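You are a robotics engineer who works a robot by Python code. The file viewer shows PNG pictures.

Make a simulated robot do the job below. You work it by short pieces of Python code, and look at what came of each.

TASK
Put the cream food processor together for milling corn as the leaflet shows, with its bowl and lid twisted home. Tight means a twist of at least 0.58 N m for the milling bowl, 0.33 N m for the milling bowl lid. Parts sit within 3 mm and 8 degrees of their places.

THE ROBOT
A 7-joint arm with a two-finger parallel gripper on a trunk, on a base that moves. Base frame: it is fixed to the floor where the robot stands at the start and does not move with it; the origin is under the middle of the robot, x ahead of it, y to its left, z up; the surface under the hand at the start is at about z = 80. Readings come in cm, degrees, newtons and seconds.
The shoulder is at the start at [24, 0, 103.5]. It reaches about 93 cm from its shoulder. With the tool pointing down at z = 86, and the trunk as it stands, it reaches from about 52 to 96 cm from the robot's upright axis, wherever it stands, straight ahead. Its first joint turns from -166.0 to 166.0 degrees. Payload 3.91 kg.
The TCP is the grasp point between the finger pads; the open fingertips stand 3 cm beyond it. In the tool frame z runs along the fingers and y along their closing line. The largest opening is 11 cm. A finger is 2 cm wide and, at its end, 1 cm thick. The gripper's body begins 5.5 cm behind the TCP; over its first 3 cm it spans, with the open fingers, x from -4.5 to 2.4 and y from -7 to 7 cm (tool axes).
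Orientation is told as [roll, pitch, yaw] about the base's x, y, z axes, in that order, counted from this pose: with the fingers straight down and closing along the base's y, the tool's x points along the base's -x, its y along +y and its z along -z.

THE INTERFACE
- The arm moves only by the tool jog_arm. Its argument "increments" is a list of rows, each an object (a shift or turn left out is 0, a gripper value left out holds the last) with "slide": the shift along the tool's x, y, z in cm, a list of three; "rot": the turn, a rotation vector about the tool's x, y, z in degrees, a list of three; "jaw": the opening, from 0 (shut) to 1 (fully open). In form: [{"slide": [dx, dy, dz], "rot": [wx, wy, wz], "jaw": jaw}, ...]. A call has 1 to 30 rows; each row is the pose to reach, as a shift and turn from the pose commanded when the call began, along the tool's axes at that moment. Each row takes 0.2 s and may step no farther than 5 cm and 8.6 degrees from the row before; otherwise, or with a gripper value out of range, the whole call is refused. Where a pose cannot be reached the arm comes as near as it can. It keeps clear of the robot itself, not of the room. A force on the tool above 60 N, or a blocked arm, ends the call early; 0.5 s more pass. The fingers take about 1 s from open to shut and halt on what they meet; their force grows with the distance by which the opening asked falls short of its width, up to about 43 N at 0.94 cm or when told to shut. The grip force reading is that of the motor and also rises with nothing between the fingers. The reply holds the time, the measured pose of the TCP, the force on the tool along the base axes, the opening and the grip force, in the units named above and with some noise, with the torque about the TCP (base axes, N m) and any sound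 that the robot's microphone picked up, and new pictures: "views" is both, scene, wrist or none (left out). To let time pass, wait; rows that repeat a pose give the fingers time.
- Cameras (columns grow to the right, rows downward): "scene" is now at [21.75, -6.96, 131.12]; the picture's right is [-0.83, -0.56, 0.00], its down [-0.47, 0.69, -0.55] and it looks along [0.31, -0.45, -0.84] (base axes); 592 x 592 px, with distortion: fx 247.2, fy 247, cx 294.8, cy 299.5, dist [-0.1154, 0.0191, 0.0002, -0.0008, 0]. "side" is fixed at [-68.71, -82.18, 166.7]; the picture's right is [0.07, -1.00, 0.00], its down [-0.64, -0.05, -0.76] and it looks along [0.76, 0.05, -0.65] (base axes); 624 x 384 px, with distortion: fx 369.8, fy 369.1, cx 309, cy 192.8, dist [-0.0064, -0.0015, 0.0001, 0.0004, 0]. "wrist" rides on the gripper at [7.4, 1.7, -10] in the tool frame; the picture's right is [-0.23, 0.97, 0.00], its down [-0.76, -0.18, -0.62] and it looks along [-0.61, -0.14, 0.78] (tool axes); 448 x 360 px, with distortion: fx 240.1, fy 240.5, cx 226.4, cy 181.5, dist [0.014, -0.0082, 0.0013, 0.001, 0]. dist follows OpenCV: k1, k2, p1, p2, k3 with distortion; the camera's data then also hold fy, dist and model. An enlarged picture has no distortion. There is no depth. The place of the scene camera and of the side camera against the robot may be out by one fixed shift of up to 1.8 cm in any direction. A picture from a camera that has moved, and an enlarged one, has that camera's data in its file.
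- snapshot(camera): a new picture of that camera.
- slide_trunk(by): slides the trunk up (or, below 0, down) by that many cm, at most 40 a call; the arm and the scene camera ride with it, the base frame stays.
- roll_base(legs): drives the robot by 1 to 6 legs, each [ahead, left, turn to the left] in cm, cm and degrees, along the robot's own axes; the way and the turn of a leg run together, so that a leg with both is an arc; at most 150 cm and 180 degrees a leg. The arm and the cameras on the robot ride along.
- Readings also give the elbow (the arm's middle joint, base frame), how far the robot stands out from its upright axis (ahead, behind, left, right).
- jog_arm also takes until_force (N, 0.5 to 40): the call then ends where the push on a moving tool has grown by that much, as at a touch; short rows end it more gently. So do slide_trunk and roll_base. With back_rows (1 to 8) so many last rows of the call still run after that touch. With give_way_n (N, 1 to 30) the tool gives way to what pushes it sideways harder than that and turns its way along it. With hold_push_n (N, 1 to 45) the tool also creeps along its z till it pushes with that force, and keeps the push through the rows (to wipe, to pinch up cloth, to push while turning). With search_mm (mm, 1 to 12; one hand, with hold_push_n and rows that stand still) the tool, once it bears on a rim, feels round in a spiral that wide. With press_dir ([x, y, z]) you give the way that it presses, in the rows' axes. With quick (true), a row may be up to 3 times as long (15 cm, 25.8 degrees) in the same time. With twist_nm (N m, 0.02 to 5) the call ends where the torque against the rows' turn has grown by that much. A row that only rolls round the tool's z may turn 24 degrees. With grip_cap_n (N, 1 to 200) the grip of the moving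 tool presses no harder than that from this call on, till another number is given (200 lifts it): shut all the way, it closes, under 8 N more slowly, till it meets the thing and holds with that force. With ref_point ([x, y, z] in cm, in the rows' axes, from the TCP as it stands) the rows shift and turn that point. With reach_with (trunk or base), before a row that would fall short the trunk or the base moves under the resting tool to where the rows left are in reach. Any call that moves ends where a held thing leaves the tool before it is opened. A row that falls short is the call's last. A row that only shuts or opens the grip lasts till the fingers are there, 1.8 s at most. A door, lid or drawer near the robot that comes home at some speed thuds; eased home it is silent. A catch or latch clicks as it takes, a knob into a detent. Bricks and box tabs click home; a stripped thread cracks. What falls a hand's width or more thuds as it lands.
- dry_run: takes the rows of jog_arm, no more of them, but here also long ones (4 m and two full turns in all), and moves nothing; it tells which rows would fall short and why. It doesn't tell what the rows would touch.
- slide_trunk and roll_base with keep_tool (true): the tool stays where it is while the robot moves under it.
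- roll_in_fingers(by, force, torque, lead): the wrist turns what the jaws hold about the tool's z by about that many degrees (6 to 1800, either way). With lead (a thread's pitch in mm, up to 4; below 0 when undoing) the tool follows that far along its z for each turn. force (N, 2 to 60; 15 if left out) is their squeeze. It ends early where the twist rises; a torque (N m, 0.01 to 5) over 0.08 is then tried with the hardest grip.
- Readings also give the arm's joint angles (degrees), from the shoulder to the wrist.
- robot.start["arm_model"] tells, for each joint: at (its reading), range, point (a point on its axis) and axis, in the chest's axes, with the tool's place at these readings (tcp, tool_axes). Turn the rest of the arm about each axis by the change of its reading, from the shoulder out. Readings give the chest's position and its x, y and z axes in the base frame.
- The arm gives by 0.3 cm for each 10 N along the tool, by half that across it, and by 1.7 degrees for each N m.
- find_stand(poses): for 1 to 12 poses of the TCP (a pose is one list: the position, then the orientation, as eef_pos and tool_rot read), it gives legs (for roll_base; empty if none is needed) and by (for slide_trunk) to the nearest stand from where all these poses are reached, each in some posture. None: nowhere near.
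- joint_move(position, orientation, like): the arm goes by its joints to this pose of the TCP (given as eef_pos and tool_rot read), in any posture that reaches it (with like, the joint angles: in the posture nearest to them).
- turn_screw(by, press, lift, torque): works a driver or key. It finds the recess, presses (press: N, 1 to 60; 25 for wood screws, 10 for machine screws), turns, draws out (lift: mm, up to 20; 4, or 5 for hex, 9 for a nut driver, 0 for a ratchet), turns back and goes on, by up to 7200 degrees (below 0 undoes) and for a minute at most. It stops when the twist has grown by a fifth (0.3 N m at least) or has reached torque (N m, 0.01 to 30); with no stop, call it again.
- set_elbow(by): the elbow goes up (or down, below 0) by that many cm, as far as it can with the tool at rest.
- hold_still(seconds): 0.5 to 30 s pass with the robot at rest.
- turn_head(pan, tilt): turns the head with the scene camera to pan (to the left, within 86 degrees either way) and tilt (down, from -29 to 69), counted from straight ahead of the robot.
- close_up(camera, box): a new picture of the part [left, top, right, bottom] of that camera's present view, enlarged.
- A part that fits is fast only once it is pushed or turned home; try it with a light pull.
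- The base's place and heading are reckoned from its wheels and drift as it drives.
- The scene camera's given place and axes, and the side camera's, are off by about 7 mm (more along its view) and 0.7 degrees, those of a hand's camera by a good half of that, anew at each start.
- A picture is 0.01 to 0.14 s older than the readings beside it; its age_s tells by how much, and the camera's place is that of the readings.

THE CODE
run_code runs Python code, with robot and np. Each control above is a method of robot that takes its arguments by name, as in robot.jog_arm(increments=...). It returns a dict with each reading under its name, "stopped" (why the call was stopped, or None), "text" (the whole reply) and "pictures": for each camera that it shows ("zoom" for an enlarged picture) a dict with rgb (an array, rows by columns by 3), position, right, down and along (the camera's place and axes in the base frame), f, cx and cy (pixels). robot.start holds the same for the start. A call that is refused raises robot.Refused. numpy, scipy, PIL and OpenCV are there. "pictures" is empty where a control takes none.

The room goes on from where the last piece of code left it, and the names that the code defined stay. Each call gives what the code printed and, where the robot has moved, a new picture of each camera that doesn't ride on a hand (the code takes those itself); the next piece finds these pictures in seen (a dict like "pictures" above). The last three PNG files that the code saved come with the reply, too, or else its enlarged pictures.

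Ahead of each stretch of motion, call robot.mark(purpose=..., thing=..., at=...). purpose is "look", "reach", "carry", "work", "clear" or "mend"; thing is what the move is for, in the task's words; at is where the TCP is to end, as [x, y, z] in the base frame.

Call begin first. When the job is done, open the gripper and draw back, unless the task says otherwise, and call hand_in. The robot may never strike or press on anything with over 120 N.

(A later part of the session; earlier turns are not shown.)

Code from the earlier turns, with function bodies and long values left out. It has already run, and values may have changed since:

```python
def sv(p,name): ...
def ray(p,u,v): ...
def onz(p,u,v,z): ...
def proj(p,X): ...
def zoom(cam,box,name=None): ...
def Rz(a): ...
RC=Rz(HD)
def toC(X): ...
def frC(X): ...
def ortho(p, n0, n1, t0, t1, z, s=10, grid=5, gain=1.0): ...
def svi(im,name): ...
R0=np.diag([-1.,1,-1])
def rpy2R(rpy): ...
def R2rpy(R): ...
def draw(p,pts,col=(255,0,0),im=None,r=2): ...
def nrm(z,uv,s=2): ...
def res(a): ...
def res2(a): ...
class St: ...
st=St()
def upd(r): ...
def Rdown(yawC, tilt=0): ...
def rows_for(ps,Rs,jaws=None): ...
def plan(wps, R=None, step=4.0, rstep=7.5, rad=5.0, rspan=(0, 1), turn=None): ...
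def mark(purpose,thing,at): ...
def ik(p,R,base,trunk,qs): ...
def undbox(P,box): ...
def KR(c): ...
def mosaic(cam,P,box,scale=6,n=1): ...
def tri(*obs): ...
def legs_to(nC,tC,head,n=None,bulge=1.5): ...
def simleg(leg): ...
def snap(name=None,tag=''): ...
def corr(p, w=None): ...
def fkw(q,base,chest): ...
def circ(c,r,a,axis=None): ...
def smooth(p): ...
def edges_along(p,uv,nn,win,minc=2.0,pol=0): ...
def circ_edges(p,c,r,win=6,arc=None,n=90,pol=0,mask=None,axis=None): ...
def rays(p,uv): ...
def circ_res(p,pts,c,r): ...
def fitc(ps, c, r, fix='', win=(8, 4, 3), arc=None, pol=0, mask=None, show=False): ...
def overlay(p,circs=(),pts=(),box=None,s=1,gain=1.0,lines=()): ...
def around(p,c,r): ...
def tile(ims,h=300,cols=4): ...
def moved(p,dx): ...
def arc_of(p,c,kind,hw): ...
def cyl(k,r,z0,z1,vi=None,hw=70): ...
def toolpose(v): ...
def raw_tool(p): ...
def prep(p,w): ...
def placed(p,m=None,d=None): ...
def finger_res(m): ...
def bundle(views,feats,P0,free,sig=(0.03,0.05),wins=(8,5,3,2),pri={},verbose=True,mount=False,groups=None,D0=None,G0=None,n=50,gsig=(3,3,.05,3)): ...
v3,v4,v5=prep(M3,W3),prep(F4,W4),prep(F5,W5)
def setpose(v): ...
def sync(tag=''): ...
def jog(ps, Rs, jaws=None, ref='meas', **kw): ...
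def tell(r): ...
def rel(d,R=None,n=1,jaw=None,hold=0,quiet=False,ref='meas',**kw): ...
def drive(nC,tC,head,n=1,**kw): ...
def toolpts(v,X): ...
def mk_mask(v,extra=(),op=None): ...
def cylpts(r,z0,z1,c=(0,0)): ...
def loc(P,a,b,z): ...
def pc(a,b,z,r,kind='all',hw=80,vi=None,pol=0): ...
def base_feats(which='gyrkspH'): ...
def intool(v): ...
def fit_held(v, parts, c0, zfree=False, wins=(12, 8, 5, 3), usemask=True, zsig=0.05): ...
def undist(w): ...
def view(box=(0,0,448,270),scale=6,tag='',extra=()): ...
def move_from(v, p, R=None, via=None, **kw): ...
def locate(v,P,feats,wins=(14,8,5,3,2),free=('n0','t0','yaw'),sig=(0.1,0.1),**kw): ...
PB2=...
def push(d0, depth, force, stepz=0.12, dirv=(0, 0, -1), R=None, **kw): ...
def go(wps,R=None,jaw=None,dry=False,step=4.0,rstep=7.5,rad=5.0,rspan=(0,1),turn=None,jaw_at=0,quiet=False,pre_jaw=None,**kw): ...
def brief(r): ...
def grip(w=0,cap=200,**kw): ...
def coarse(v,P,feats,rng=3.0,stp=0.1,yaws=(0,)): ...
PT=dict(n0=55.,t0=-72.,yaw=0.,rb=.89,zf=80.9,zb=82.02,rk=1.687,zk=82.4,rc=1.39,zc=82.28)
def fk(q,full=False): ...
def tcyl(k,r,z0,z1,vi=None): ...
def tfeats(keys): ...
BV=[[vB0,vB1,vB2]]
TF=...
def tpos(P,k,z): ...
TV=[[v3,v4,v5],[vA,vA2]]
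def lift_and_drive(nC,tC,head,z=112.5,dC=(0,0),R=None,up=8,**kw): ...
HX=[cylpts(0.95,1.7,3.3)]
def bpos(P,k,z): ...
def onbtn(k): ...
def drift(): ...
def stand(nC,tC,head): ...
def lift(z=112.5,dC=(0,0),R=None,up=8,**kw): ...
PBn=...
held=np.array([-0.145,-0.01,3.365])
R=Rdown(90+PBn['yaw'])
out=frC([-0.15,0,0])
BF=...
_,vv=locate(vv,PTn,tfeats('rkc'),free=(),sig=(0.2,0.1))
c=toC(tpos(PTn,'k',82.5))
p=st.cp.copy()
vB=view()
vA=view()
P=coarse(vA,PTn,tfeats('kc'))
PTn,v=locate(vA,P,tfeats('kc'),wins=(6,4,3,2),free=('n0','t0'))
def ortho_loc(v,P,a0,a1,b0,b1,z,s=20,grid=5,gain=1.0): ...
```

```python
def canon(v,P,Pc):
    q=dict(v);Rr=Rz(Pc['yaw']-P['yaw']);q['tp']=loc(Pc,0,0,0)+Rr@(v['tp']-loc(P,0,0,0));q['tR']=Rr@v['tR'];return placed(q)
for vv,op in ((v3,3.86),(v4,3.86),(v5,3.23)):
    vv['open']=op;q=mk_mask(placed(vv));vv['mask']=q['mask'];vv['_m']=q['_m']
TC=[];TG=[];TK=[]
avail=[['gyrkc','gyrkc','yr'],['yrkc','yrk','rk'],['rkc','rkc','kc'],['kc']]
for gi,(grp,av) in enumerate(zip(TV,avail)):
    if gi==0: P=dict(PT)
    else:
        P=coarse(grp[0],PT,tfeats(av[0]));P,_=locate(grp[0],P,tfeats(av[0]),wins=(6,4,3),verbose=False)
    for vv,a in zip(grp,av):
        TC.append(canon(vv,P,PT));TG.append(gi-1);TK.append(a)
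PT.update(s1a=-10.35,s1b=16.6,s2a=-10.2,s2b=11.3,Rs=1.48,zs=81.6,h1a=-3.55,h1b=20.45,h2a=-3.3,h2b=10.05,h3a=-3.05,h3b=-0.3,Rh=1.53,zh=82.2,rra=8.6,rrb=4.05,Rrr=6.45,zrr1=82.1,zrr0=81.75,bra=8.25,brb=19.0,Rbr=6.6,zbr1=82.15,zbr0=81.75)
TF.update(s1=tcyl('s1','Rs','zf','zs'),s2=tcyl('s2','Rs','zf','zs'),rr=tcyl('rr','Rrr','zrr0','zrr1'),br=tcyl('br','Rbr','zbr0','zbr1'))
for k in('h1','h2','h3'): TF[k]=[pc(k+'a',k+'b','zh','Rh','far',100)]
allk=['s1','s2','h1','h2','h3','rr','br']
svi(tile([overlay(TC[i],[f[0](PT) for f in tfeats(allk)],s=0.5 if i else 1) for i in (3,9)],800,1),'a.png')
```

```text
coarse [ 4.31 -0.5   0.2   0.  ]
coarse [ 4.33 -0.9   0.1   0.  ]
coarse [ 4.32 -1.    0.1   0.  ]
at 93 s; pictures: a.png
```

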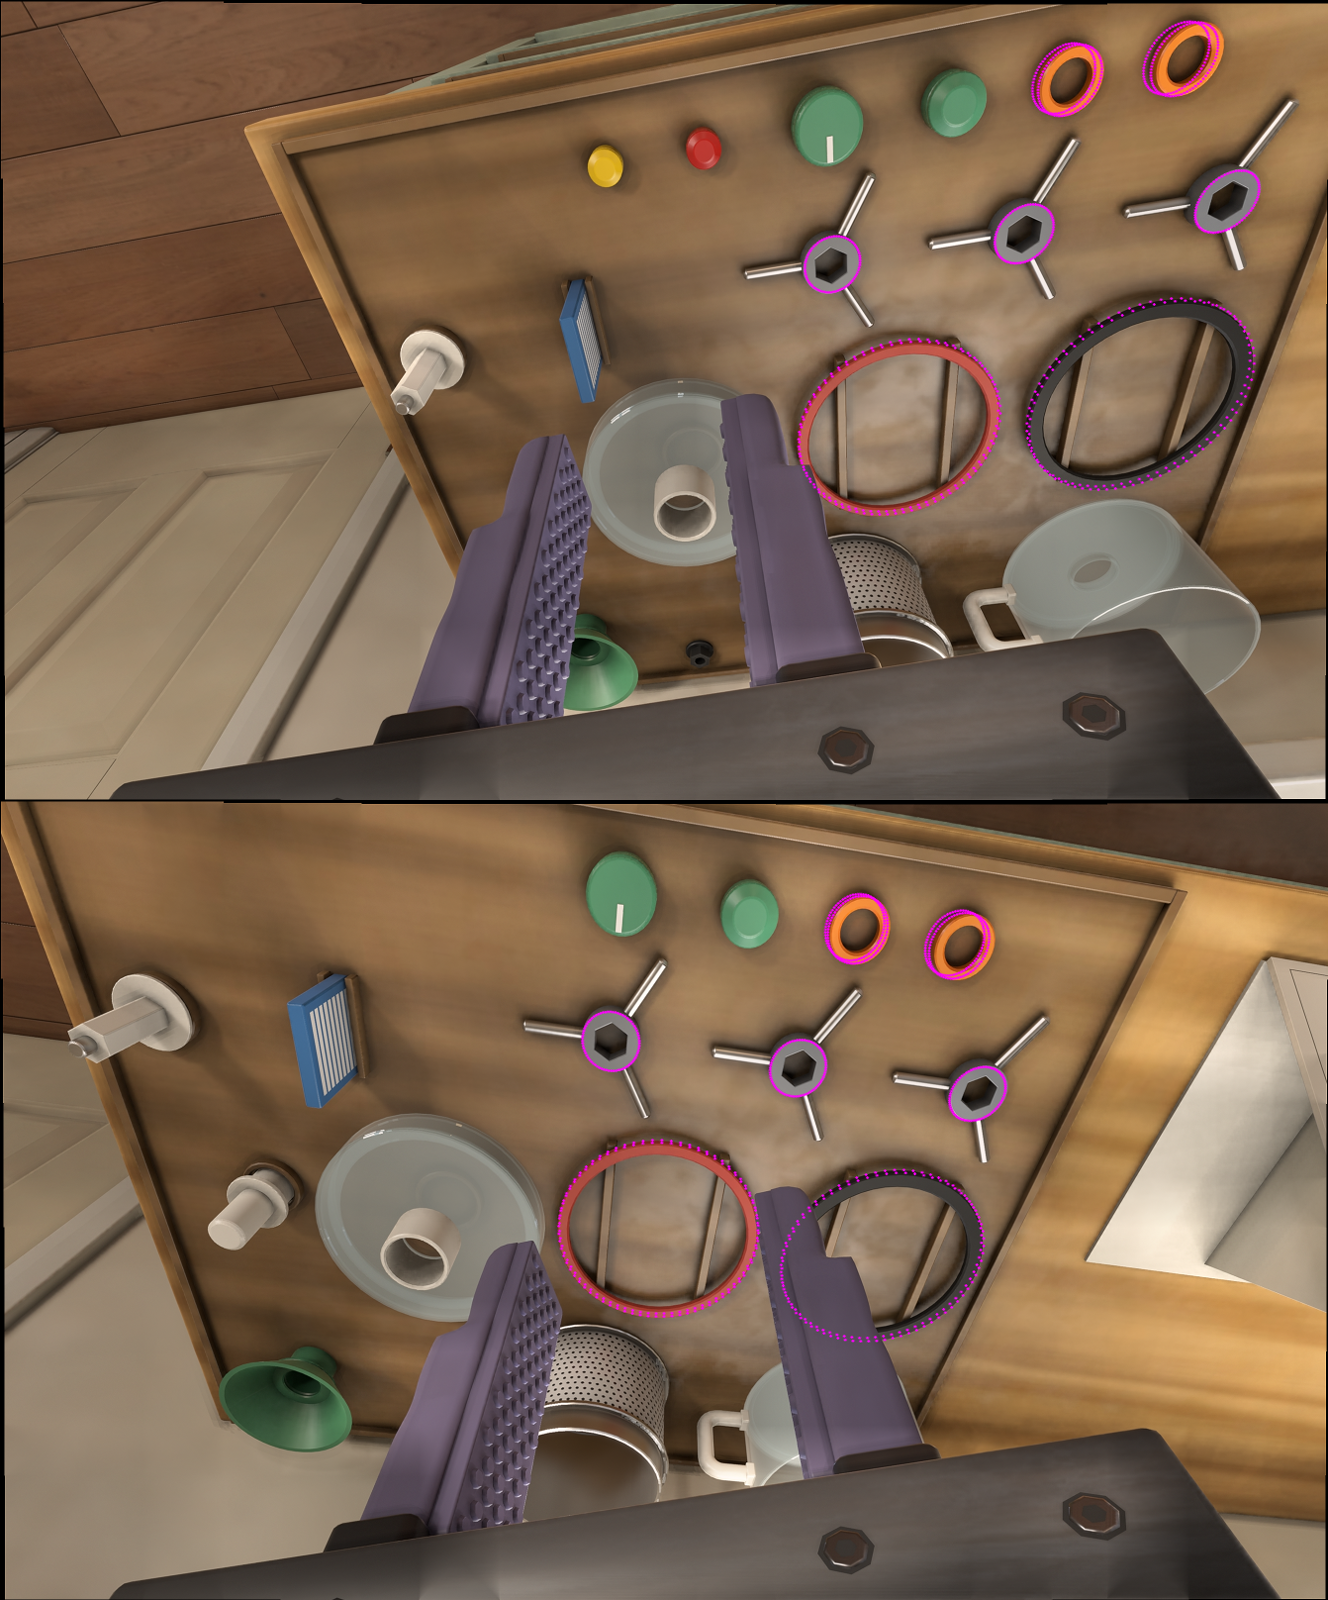

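```python
import time
def withv(feats,vi): return [(f[0],f[1],f[2],vi,f[4]) for f in feats]
feats=[]
for k in 'gyrkc': feats+=withv(TF[k],[i for i,a in enumerate(TK) if k in a])
feats+=tfeats(allk)
free=[k for k in PT if k not in('n0','t0','yaw')]
t_=time.time()
PTg,V,E=bundle(TC,feats,PT,free,sig=(0.08,0.08),wins=(6,3,2),mount=True,groups=TG,n=30)
print(time.time()-t_)
svi(tile([overlay(V[i],[f[0](PTg) for f in tfeats(allk)],[e for _,j,e in E if j==i],box=[1300,0,2700,1150]) for i in (3,7)],900,1),'a.png')
```

```text
{'rb': -6.739, 'zf': 80.807, 'zb': 81.934, 'rk': 1.687, 'zk': 82.299, 'rc': 1.39, 'zc': 82.187, 'ga': -1.385, 'gb': -11.604, 'ya': -9.515, 'yb': -11.923, 'ra': -9.644, 'ka': -9.801, 'kb': -0.46, 'ca': -9.96, 'cb': 5.824, 'Rb': 0.889, 'Rk': 1.684, 'Rc': 1.385, 's1a': -10.235, 's1b': 16.987, 's2a': -10.101, 's2b': 11.507, 'Rs': 1.49, 'zs': 81.444, 'h1a': -3.441, 'h1b': 20.638, 'h2a': -3.18, 'h2b': 10.177, 'h3a': -2.923, 'h3b': -0.279, 'Rh': 1.568, 'zh': 81.928, 'rra': 8.686, 'rrb': 3.964, 'Rrr': 6.402, 'zrr1': 82.185, 'zrr0': 81.598, 'bra': 8.358, 'brb': 18.941, 'Rbr': 6.576, 'zbr1': 82.052, 'zbr0': 81.638} 
D [[0.04, 0.1, -0.03, 0.06, -0.08, -0.0], [-0.03, -0.05, -0.05, 0.0, -0.02, -0.02], [-0.0, -0.05, 0.02, 0.02, -0.02, 0.03], [0.01, 0.01, -0.02, 0.07, -0.02, 0.01], [0.0, -0.06, -0.05, -0.01, 0.02, 0.0], [-0.01, 0.05, 0.09, 0.02, -0.01, -0.01], [-0.01, 0.02, -0.0, 0.01, 0.02, 0.02], [0.02, -0.03, 0.05, -0.0, 0.05, -0.01], [-0.02, 0.01, 0.0, -0.01, 0.0, -0.01], [0.0, 0.0, -0.0, -0.04, 0.02, -0.0]] G [[0.04, 0.11, 0.0, -0.04], [0.07, 0.12, 0.02, -0.06], [0.04, 0.16, -0.0, -0.04]] mount [ 7.814  2.228 -9.976  0.177 -0.365  0.053] med 0.0046 2886
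85.20496153831482
at 93 s; pictures: a.png
```

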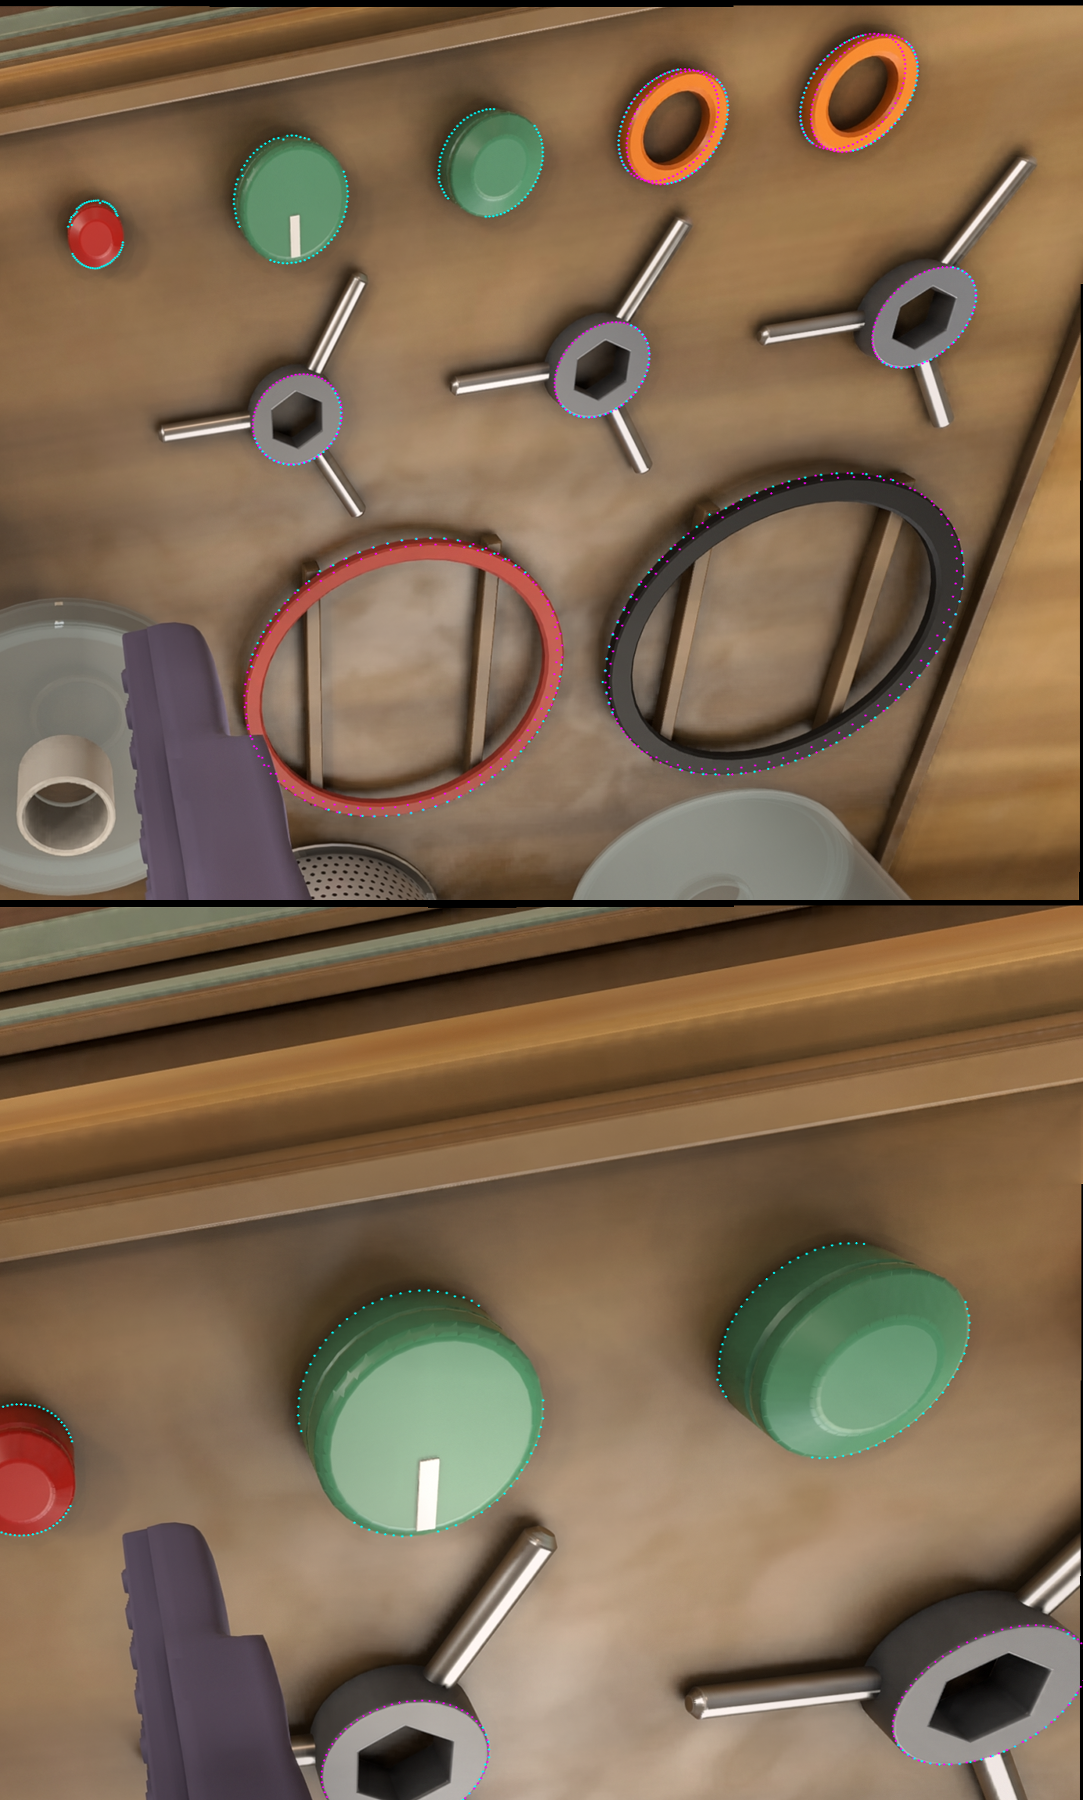

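```python
MNT=bundle.m.copy();PT=dict(PTg)
BC=[];BG=[];bf=[]
def bfe(which):
    F=[]
    for k in 'gyr':
        if k in which: F+=[pc('ad','b'+k,'zp','rd'),pc('ad','b'+k,'zs','rs','far',100)]
        else: F+=[pc('ad','b'+k,'zp','rd','near',80)]
    return F+base_feats(''.join(c for c in which if c in 'ksp'))
sets=[['gyrksp']*3,['yrksp','yrp','rp','rksp'],['rksp','rp','p','ksp']]
PB0=dict(PB2)
for gi,(grp,av) in enumerate(zip(BV,sets)):
    grp=[placed(x) for x in grp]
    P=dict(PB0)
    if gi: P=coarse(grp[0],P,bfe(av[0]));P,_=locate(grp[0],P,bfe(av[0]),wins=(6,4,3),verbose=False)
    for vv,a in zip(grp,av):
        bf+=withv(bfe(a),[len(BC)]);BC.append(canon(vv,P,PB0));BG.append(gi-1)
PBg,V,E=bundle(BC,bf,PB0,[k for k in PB0 if k not in('br','rh','zh2')],sig=(0.08,0.08),wins=(6,3,2),groups=BG,n=30)
for k in PBg:
    if k not in('n0','t0','yaw'): PBn[k]=PBg[k]
PBn['zbt']=PBn['zp']+1.13
for k in PT:
    if k not in('n0','t0','yaw'): PTn[k]=PT[k]
TKEYS=['k','c','s1','s2','h1','h2','h3','rr','br']
PTn,v=locate(placed(vA),PTn,tfeats(TKEYS),wins=(6,4,3,2))
R=Rdown(45+PTn['yaw']+1.6)
r=move_from(v,tpos(PTn,'k',88.5),R,via=[tpos(PTn,'k',97)])
vA2=view();TV[-1].append(vA2);_,v=locate(vA2,PTn,tfeats(TKEYS),free=(),sig=(0.2,0.1));print(toC(v['tp']),toC(tpos(PTn,'k',88.5)),R2rpy(v['tR']))
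svi(overlay(v,[f[0](PTn) for f in tfeats(TKEYS)],s=0.5),'b.png')
```

```text
coarse [ 4.59 -0.5  -0.1   0.  ]
coarse [ 4.14 -0.7  -0.3   0.  ]
{'n0': 54.139, 't0': 47.351, 'yaw': 0.247, 'ad': -10.396, 'bg': -5.808, 'by': -2.905, 'rd': 1.255, 'zp': 84.208, 'rs': 0.301, 'zs': 84.931, 'ak': -11.07, 'bk': 4.468, 'rsh': 0.381, 'zsh': 89.71, 'rp': 5.581, 'zpl': 88.701, 'zh': 87.811} 
D [[0.07, -0.1, -0.05, -0.04, -0.02, 0.04], [-0.03, 0.0, 0.03, -0.0, 0.03, -0.04], [-0.03, 0.1, 0.04, 0.01, 0.0, 0.0], [0.03, 0.0, -0.05, -0.02, -0.01, -0.01], [-0.03, -0.01, 0.02, -0.02, 0.0, 0.03], [0.05, 0.0, -0.01, 0.02, 0.0, -0.02], [-0.05, 0.01, 0.02, 0.02, 0.0, -0.0], [-0.01, -0.03, 0.01, -0.02, 0.02, 0.01], [-0.0, 0.03, -0.0, -0.02, 0.0, 0.02], [0.0, 0.0, 0.0, -0.03, 0.0, 0.04], [0.01, -0.01, -0.01, 0.02, -0.01, -0.07]] G [[0.01, -0.01, -0.01, -0.1], [0.01, 0.04, 0.0, -0.13]] mount  med 0.0043 1757
{'n0': 53.931, 't0': -72.089, 'yaw': -0.031} 
D [[0.0, -0.0, -0.01, -0.04, 0.03, -0.0]] G [] mount  med 0.0045 693
t=95.3 posC [ 44.25 -72.76  88.41] elb [ 50. -38. 117.] F_C [ 0.6 -0.8  0.2] M_C [ 0.01 -0.01  0.02] open 4.55 grip 0.2 q [-56, 95, 103, 118, 92, 76, 29] trunk 1.7
    cam-pose [ 44.266 -72.652  88.471] [-0.158 -0.047 46.332] err [-0.159 -0.209 -0.28 ] [-0.52 -0.29 -0.56]
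{} 
D [[-0.02, -0.04, 0.07, -0.01, 0.03, 0.04]] G [] mount  med 0.0039 306
[ 44.276 -72.742  88.517] [ 44.129 -72.543  88.5  ] [-0.165 -0.016  4.506]
at 95 s; pictures: scene, side, b.png
```

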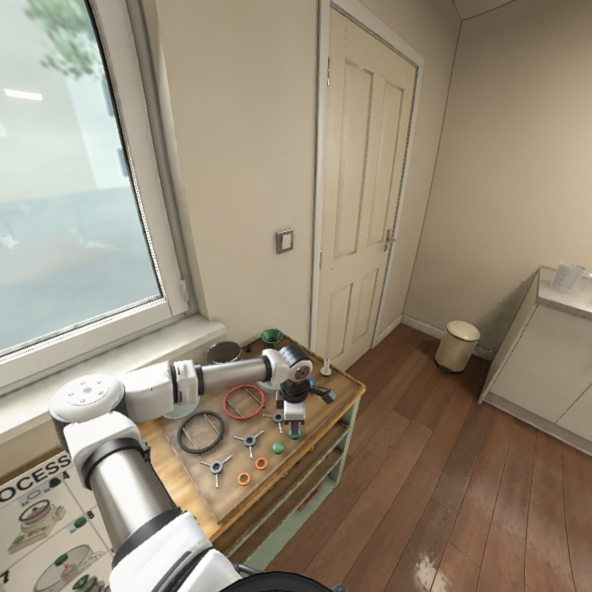

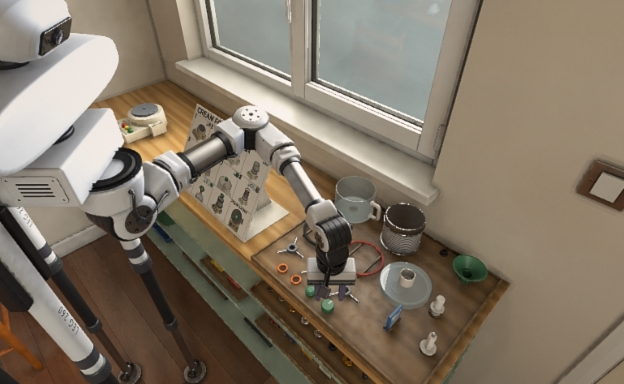

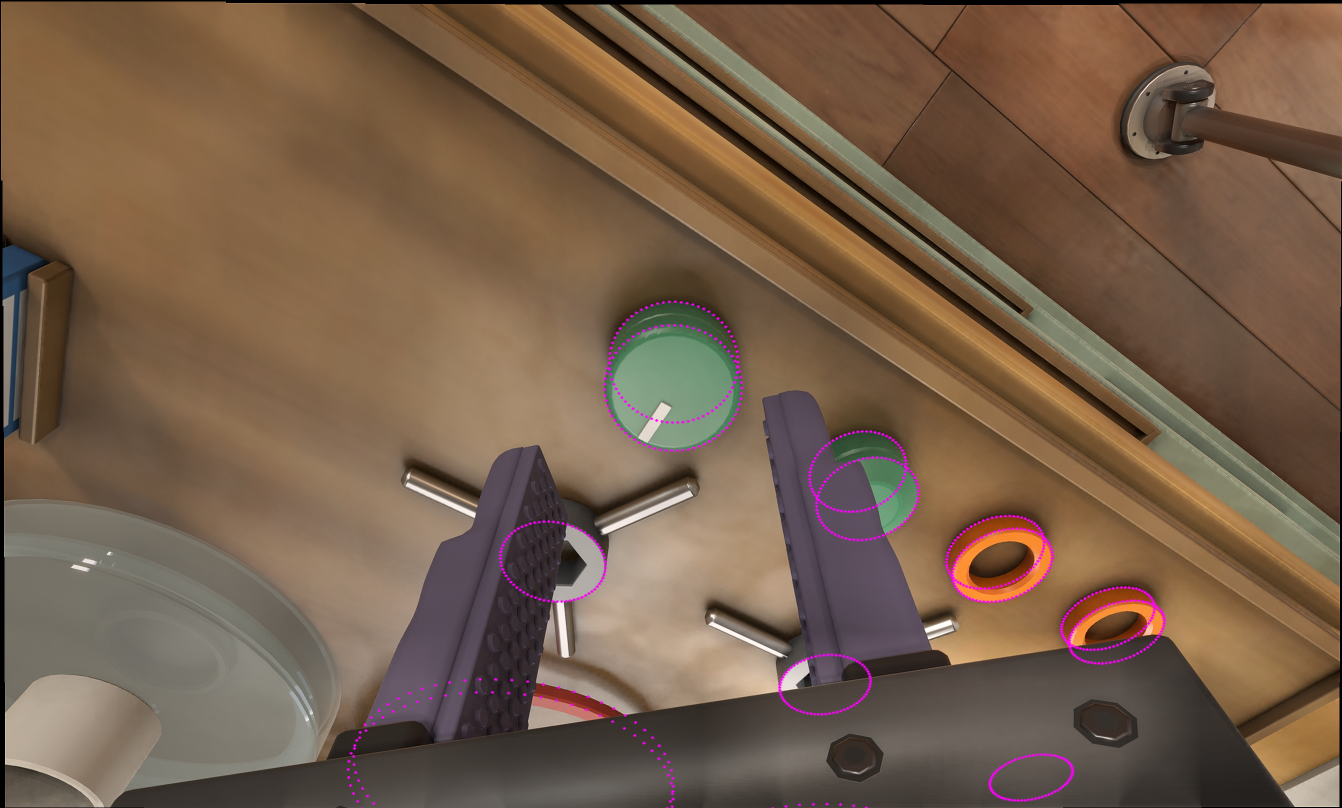

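```python
r=move_from(v,tpos(PTn,'k',PTn['zf']+3.3),R,step=1.6)
r=grip(0,cap=200)
KX=[cylpts(1.75,1.5,3.35)]
vg=view(extra=KX);_,v=locate(vg,PTn,tfeats(['c','s1','s2','h2','h3']),free=(),sig=(0.2,0.1));print('foot in tool',(tpos(PTn,'k',PTn['zf'])-v['tp'])@v['tR'])
KNB=[(1.684,0,'near',60),(1.684,1.49,'far',60)]
h,im=fit_held(vg,KNB,[0,0,3.3],zfree=True);svi(im,'a.png')
def ortho_tool(v,x0,x1,y0,y1,z,s=60,grid=1,gain=1.0):
    # top view in tool axes at depth z; picture up = tool -x, left = tool +y (as the counter view at yaw 0)
    q=dict(v);M=RC@R0@v['tR'].T;q['position']=M@(v['position']-v['tp'])
    for k in('right','down','along'): q[k]=M@v[k]
    return ortho(q,x0,x1,y0,y1,-z,s,grid,gain)
svi(ortho_tool(vg,-2.5,2.5,-2.5,2.5,h[2]-1.65,s=120),'b.png')
```

```text
t=96.5 posC [ 44.26 -72.59  84.15] elb [ 50. -38. 115.] F_C [ 0.6 -0.2  1. ] M_C [0.   0.   0.01] open 4.55 grip 0.0 q [-55, 92, 107, 116, 96, 74, 28] trunk 1.7
    cam-pose [ 44.246 -72.467  84.089] [ 0.314 -0.14  46.842] err [-0.032 -0.223 -0.252] [-0.2  -0.37 -0.25]
t=97.3 posC [ 44.26 -72.61  84.15] elb [ 50. -38. 115.] F_C [-0.1 -0.3 -0.6] M_C [0.   0.01 0.  ] open 3.26 grip 43.0 q [-55, 92, 107, 116, 96, 74, 28] trunk 1.7
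     {'mean force': [-0.15, 0.1, 0.24]}
    cam-pose [ 44.248 -72.469  84.089] [ 0.301 -0.14  46.838] err [-0.03  -0.225 -0.252] [-0.21 -0.37 -0.25]
{} 
D [[-0.01, 0.01, 0.08, -0.03, 0.03, 0.0]] G [] mount  med 0.0033 90
foot in tool [0.101 0.046 3.389]
held [ 0.001 -0.052  3.613] med 0.0052 [52, 47]
at 97 s; pictures: scene, side, a.png, b.png
```

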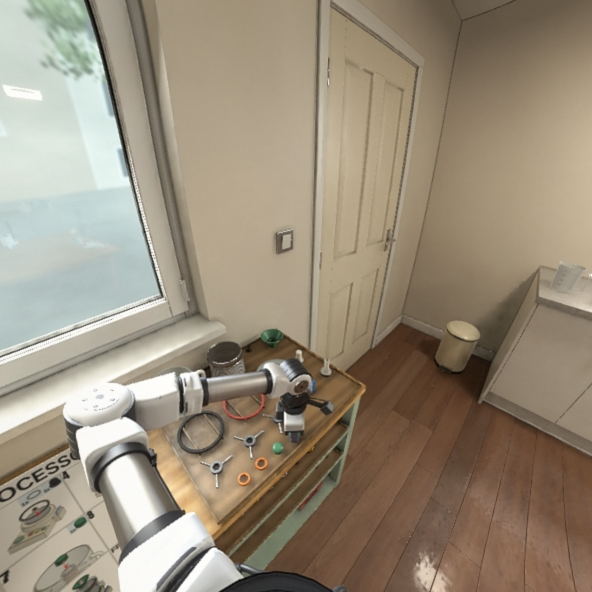

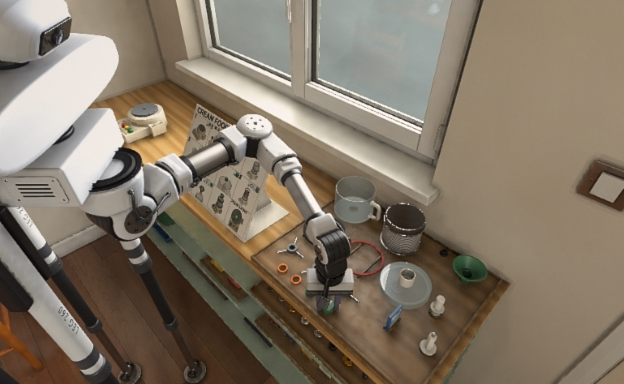

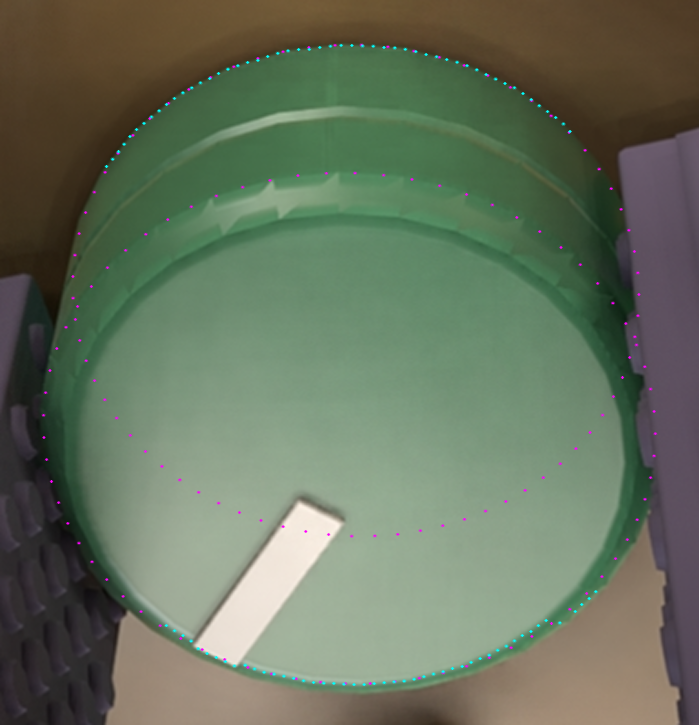

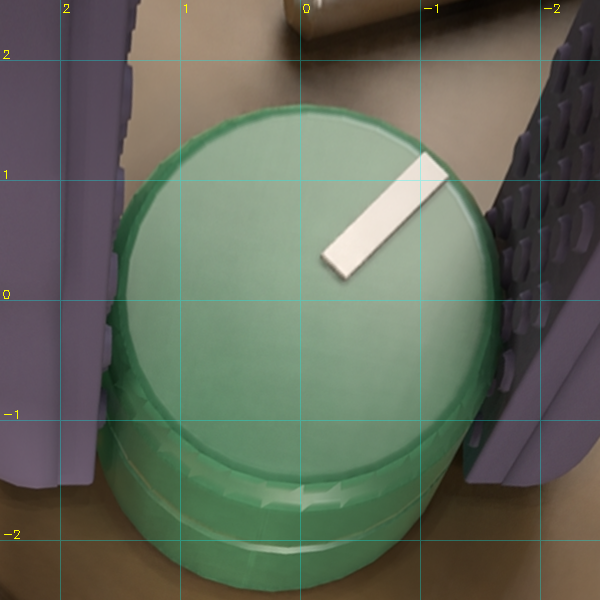

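```python
h,im=fit_held(vg,KNB,[0.1,0,3.39]);held=h.copy()
mark('carry','speed knob',loc(PBn,PBn['ak'],PBn['bk'],87.6))
r=lift(R=Rdown(8));r=stand(-3,-0.5,3)
vB=view(extra=KX);BV.append([vB]);BF=bfe('ksp')
P=coarse(vB,PBn,BF);PBn,v=locate(vB,P,BF,wins=(6,4,3,2))
R=Rdown(45+PBn['yaw']);kp=lambda z:loc(PBn,PBn['ak'],PBn['bk'],z)
r=move_from(v,kp(87.0)-R@held,R,via=[kp(95)-R@held-frC([0.5,0,0])],step=3.5,rspan=(0,0.75))
vB=view(extra=KX);BV[-1].append(vB)
BF=bfe('')+[pc('ak','bk','zp','rs','near',80)]+base_feats('p')
_,v=locate(vB,PBn,BF,free=(),sig=(0.2,0.1),wins=(10,6,4,3,2));print(toC(v['tp']+v['tR']@held),toC(kp(87)))
h,im=fit_held(vB,KNB,held)
svi(overlay(v,[f[0](PBn) for f in BF],v['E'],box=[300,200,1900,1300]),'a.png')
```

```text
held [ 0.103 -0.018  3.39 ] med 0.0054 [52, 46]
t=99.9 posC [ 44.   -72.34 112.3 ] elb [ 48. -37. 127.] F_C [ 0.6 -0.5 -0.4] M_C [ 0.04 -0.03 -0.05] open 3.26 grip 43.2 q [-58, 108, 74, 112, 67, 96, 72] trunk 1.7
    cam-pose [ 44.034 -72.252 112.313] [-0.431 -0.304  7.681] err [-0.245 -0.008 -0.187] [-0.53 -0.01 -0.32]
peak n 2.2
t=104.0 posC [ 44.35  44.58 112.15] elb [  9.  50. 127.] F_C [-0.1  0.4  0.6] M_C [-0.02  0.02  0.01] open 3.26 grip 42.9 q [-58, 108, 74, 112, 67, 96, 72] trunk 2.0
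     {'cut short': 'leg 1'}
    cam-pose [ 44.325  44.574 112.195] [-0.374 -0.646 95.091] err [-0.004 -0.244 -0.189] [-0.01 -0.53 -0.32]
baseC [-4.227 -0.888] 2.4
coarse [ 5.26 -0.6   0.1   0.  ]
{'n0': 52.825, 't0': 47.235, 'yaw': 0.578} 
D [[0.0, 0.0, 0.06, -0.02, 0.02, -0.0]] G [] mount  med 0.0044 341
t=107.1 posC [42.18 51.69 90.48] elb [  6.  51. 114.] F_C [0.4 0.8 0. ] M_C [-0.02 -0.02 -0.01] open 3.26 grip 43.2 q [-62, 89, 95, 111, 93, 86, 130] trunk 2.0
    cam-pose [42.112 51.891 90.452] [ 0.281 -0.312 45.416] err [ 0.351 -0.029 -0.089] [-0.11 -0.6  -0.48]
{} 
D [[-0.01, 0.11, 0.01, -0.04, 0.09, 0.14]] G [] mount  med 0.0043 239
[41.998 51.816 87.086] [41.71  51.591 87.   ]
held [ 0.097 -0.019  3.39 ] med 0.0052 [52, 48]
at 107 s; pictures: scene, side, a.png
```

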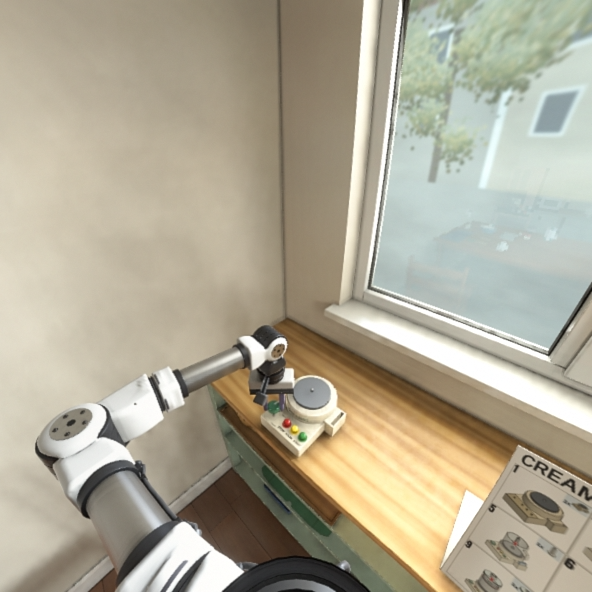

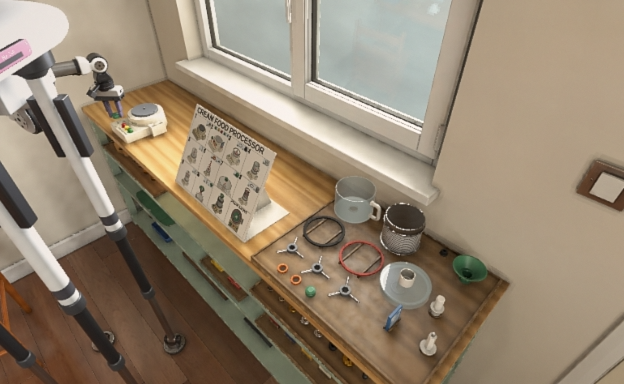

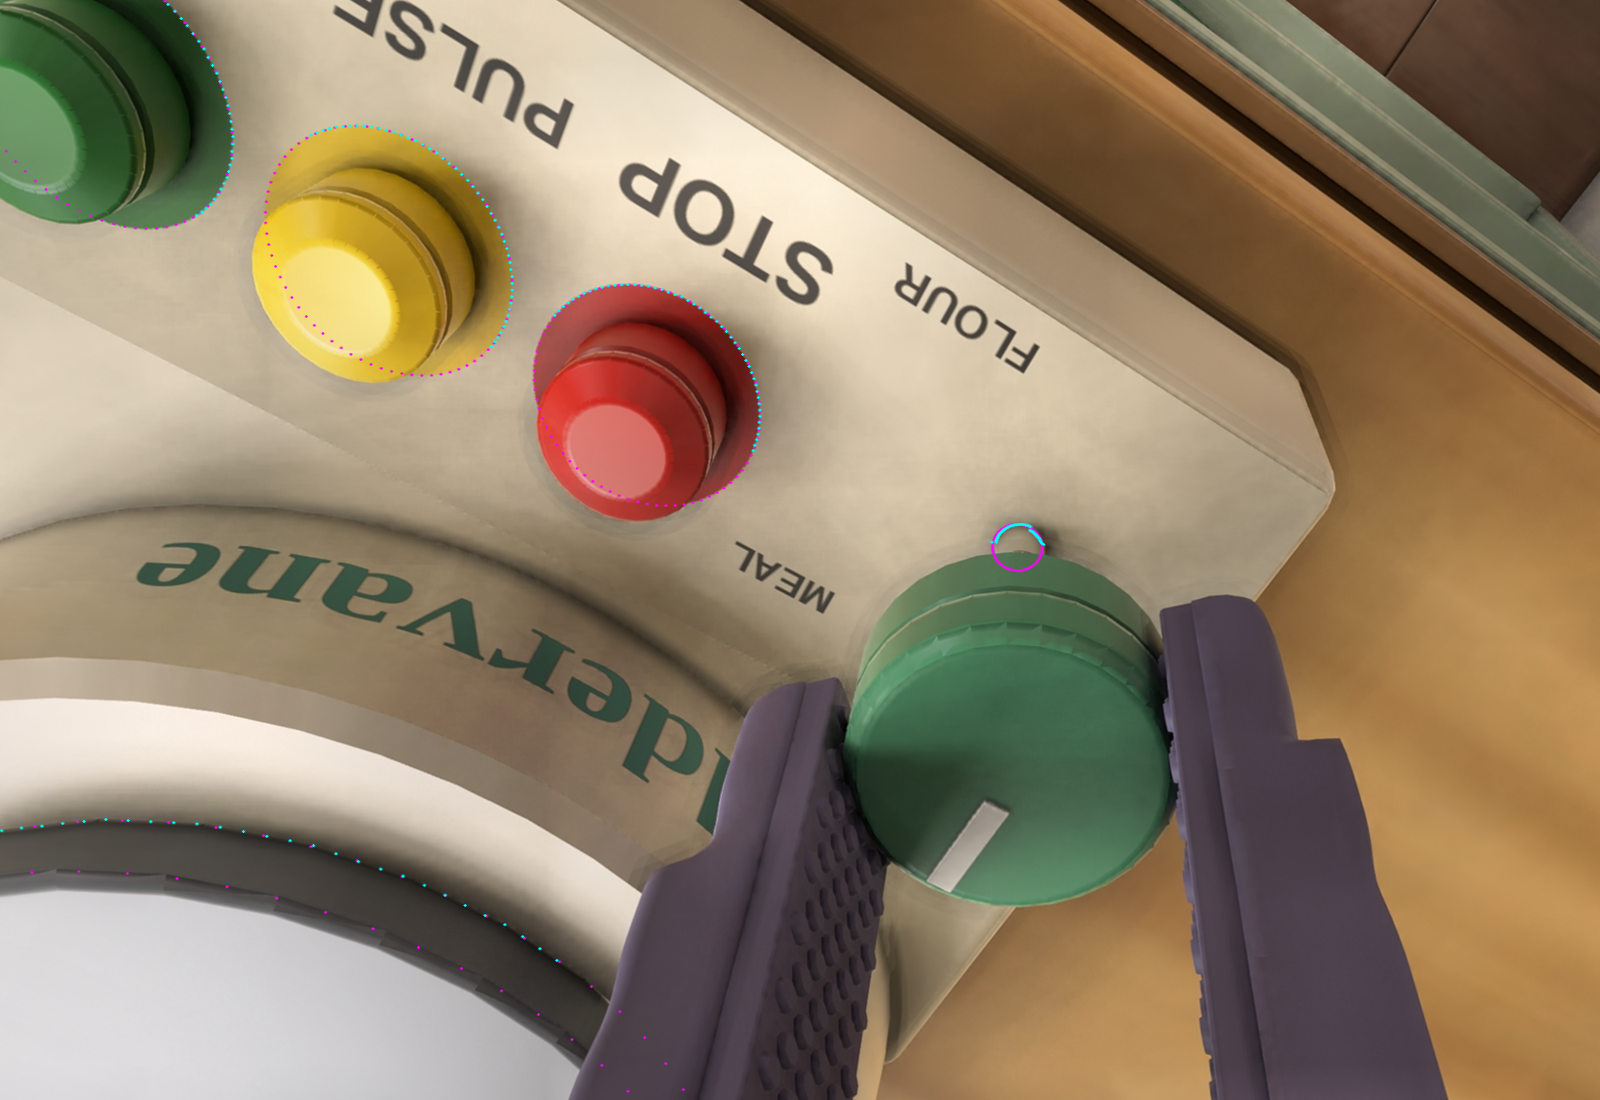

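```python
r=move_from(v,kp(PBn['zs']+0.35)-R@held,R,step=0.8)
vB=view(extra=KX);_,v=locate(vB,PBn,bfe('')+base_feats('p'),free=(),sig=(0.2,0.1),wins=(10,6,4,3,2));e=kp(PBn['zs']+0.2)-v['tR']@held-v['tp'];print('to go',toC(e))
if np.linalg.norm(e[:2])<0.3:
    mark('work','speed knob',kp(PBn['zp'])-R@held)
    r=push(e,1.8,18,stepz=0.15)
    vB=view(extra=KX);_,v=locate(vB,PBn,bfe('')+base_feats('p'),free=(),sig=(0.2,0.1),wins=(10,6,4,3,2));print(toC(v['tp']+v['tR']@held),toC(kp(PBn['zp'])))
PBn['zkt']=PBn['zp']+1.49
KF=[pc('ak','bk','zp',1.684,'near',60),pc('ak','bk','zkt',1.684,'far',60)]
svi(overlay(v,[f[0](PBn) for f in BF+KF],v['E'],box=[600,400,1900,1300]),'a.png')
```

```text
t=108.4 posC [41.74 51.36 88.57] elb [  6.  51. 113.] F_C [-0.9  0.8 -0.5] M_C [ 0.02 -0.01 -0.02] open 3.26 grip 43.4 q [-63, 87, 97, 112, 95, 85, 129] trunk 2.0
    cam-pose [41.907 51.51  88.695] [ 0.331 -0.266 45.457] err [ 0.434 -0.204 -0.04 ] [ 0.19 -0.76 -0.47]
{} 
D [[-0.01, 0.16, 0.0, -0.03, 0.04, 0.07]] G [] mount  med 0.0028 181
to go [ 0.047  0.087 -0.125]
t=111.5 posC [41.67 51.53 87.77] elb [  6.  51. 112.] F_C [-3.8 -1.5  3.8] M_C [-0.04  0.02 -0.01] open 3.26 grip 43.2 q [-63, 87, 98, 111, 96, 84, 130] trunk 2.0
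   STOP: stopped in row 13: the force on the tool changed by as much as was asked; the commanded pose now lies on the row's line, as far along as the tool got {'heard': 'snap'}
    cam-pose [41.938 51.645 87.889] [ 0.265 -0.129 45.328] err [0. 0. 0.] [0. 0. 0.]
{} 
D [[-0.02, 0.13, -0.08, -0.02, 0.03, 0.08]] G [] mount  med 0.0025 181
[41.663 51.609 84.372] [41.71  51.591 84.208]
at 111 s; pictures: scene, side, a.png
```

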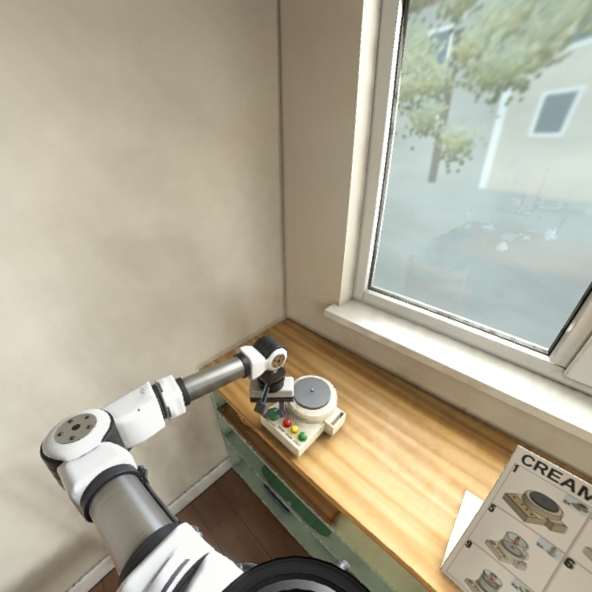

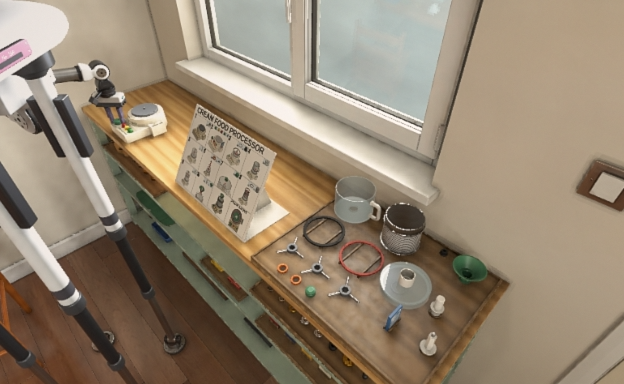

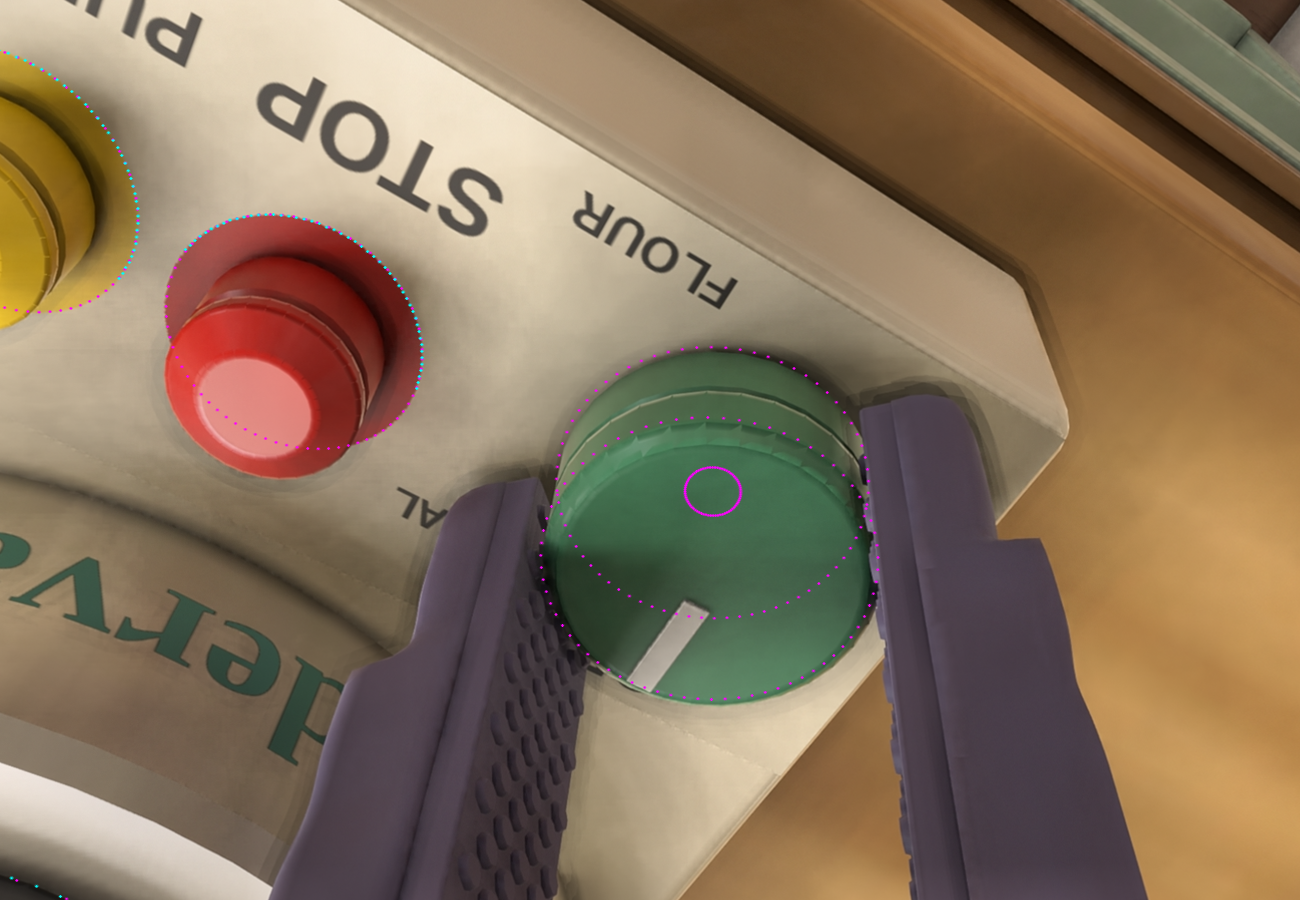

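```python
VBg=V
svi(tile([ortho_loc(VBg[i],PBg,-4,4,-11.5,-6,85.6,s=80,grid=1) for i in (1,3,6,7)],640,4),'a.png')
_,VT,_=bundle([placed(x) for x in TC],feats,PT,[],sig=(0.08,0.08),wins=(4,2),groups=TG,n=20,verbose=False)
svi(tile([ortho_loc(VT[i],PT,-5.5,2.5,-17,-12,86.9,s=80,grid=1) for i in (0,1,2,3,4,9)],640,3),'b.png')
```

```text
at 111 s; pictures: a.png, b.png
```

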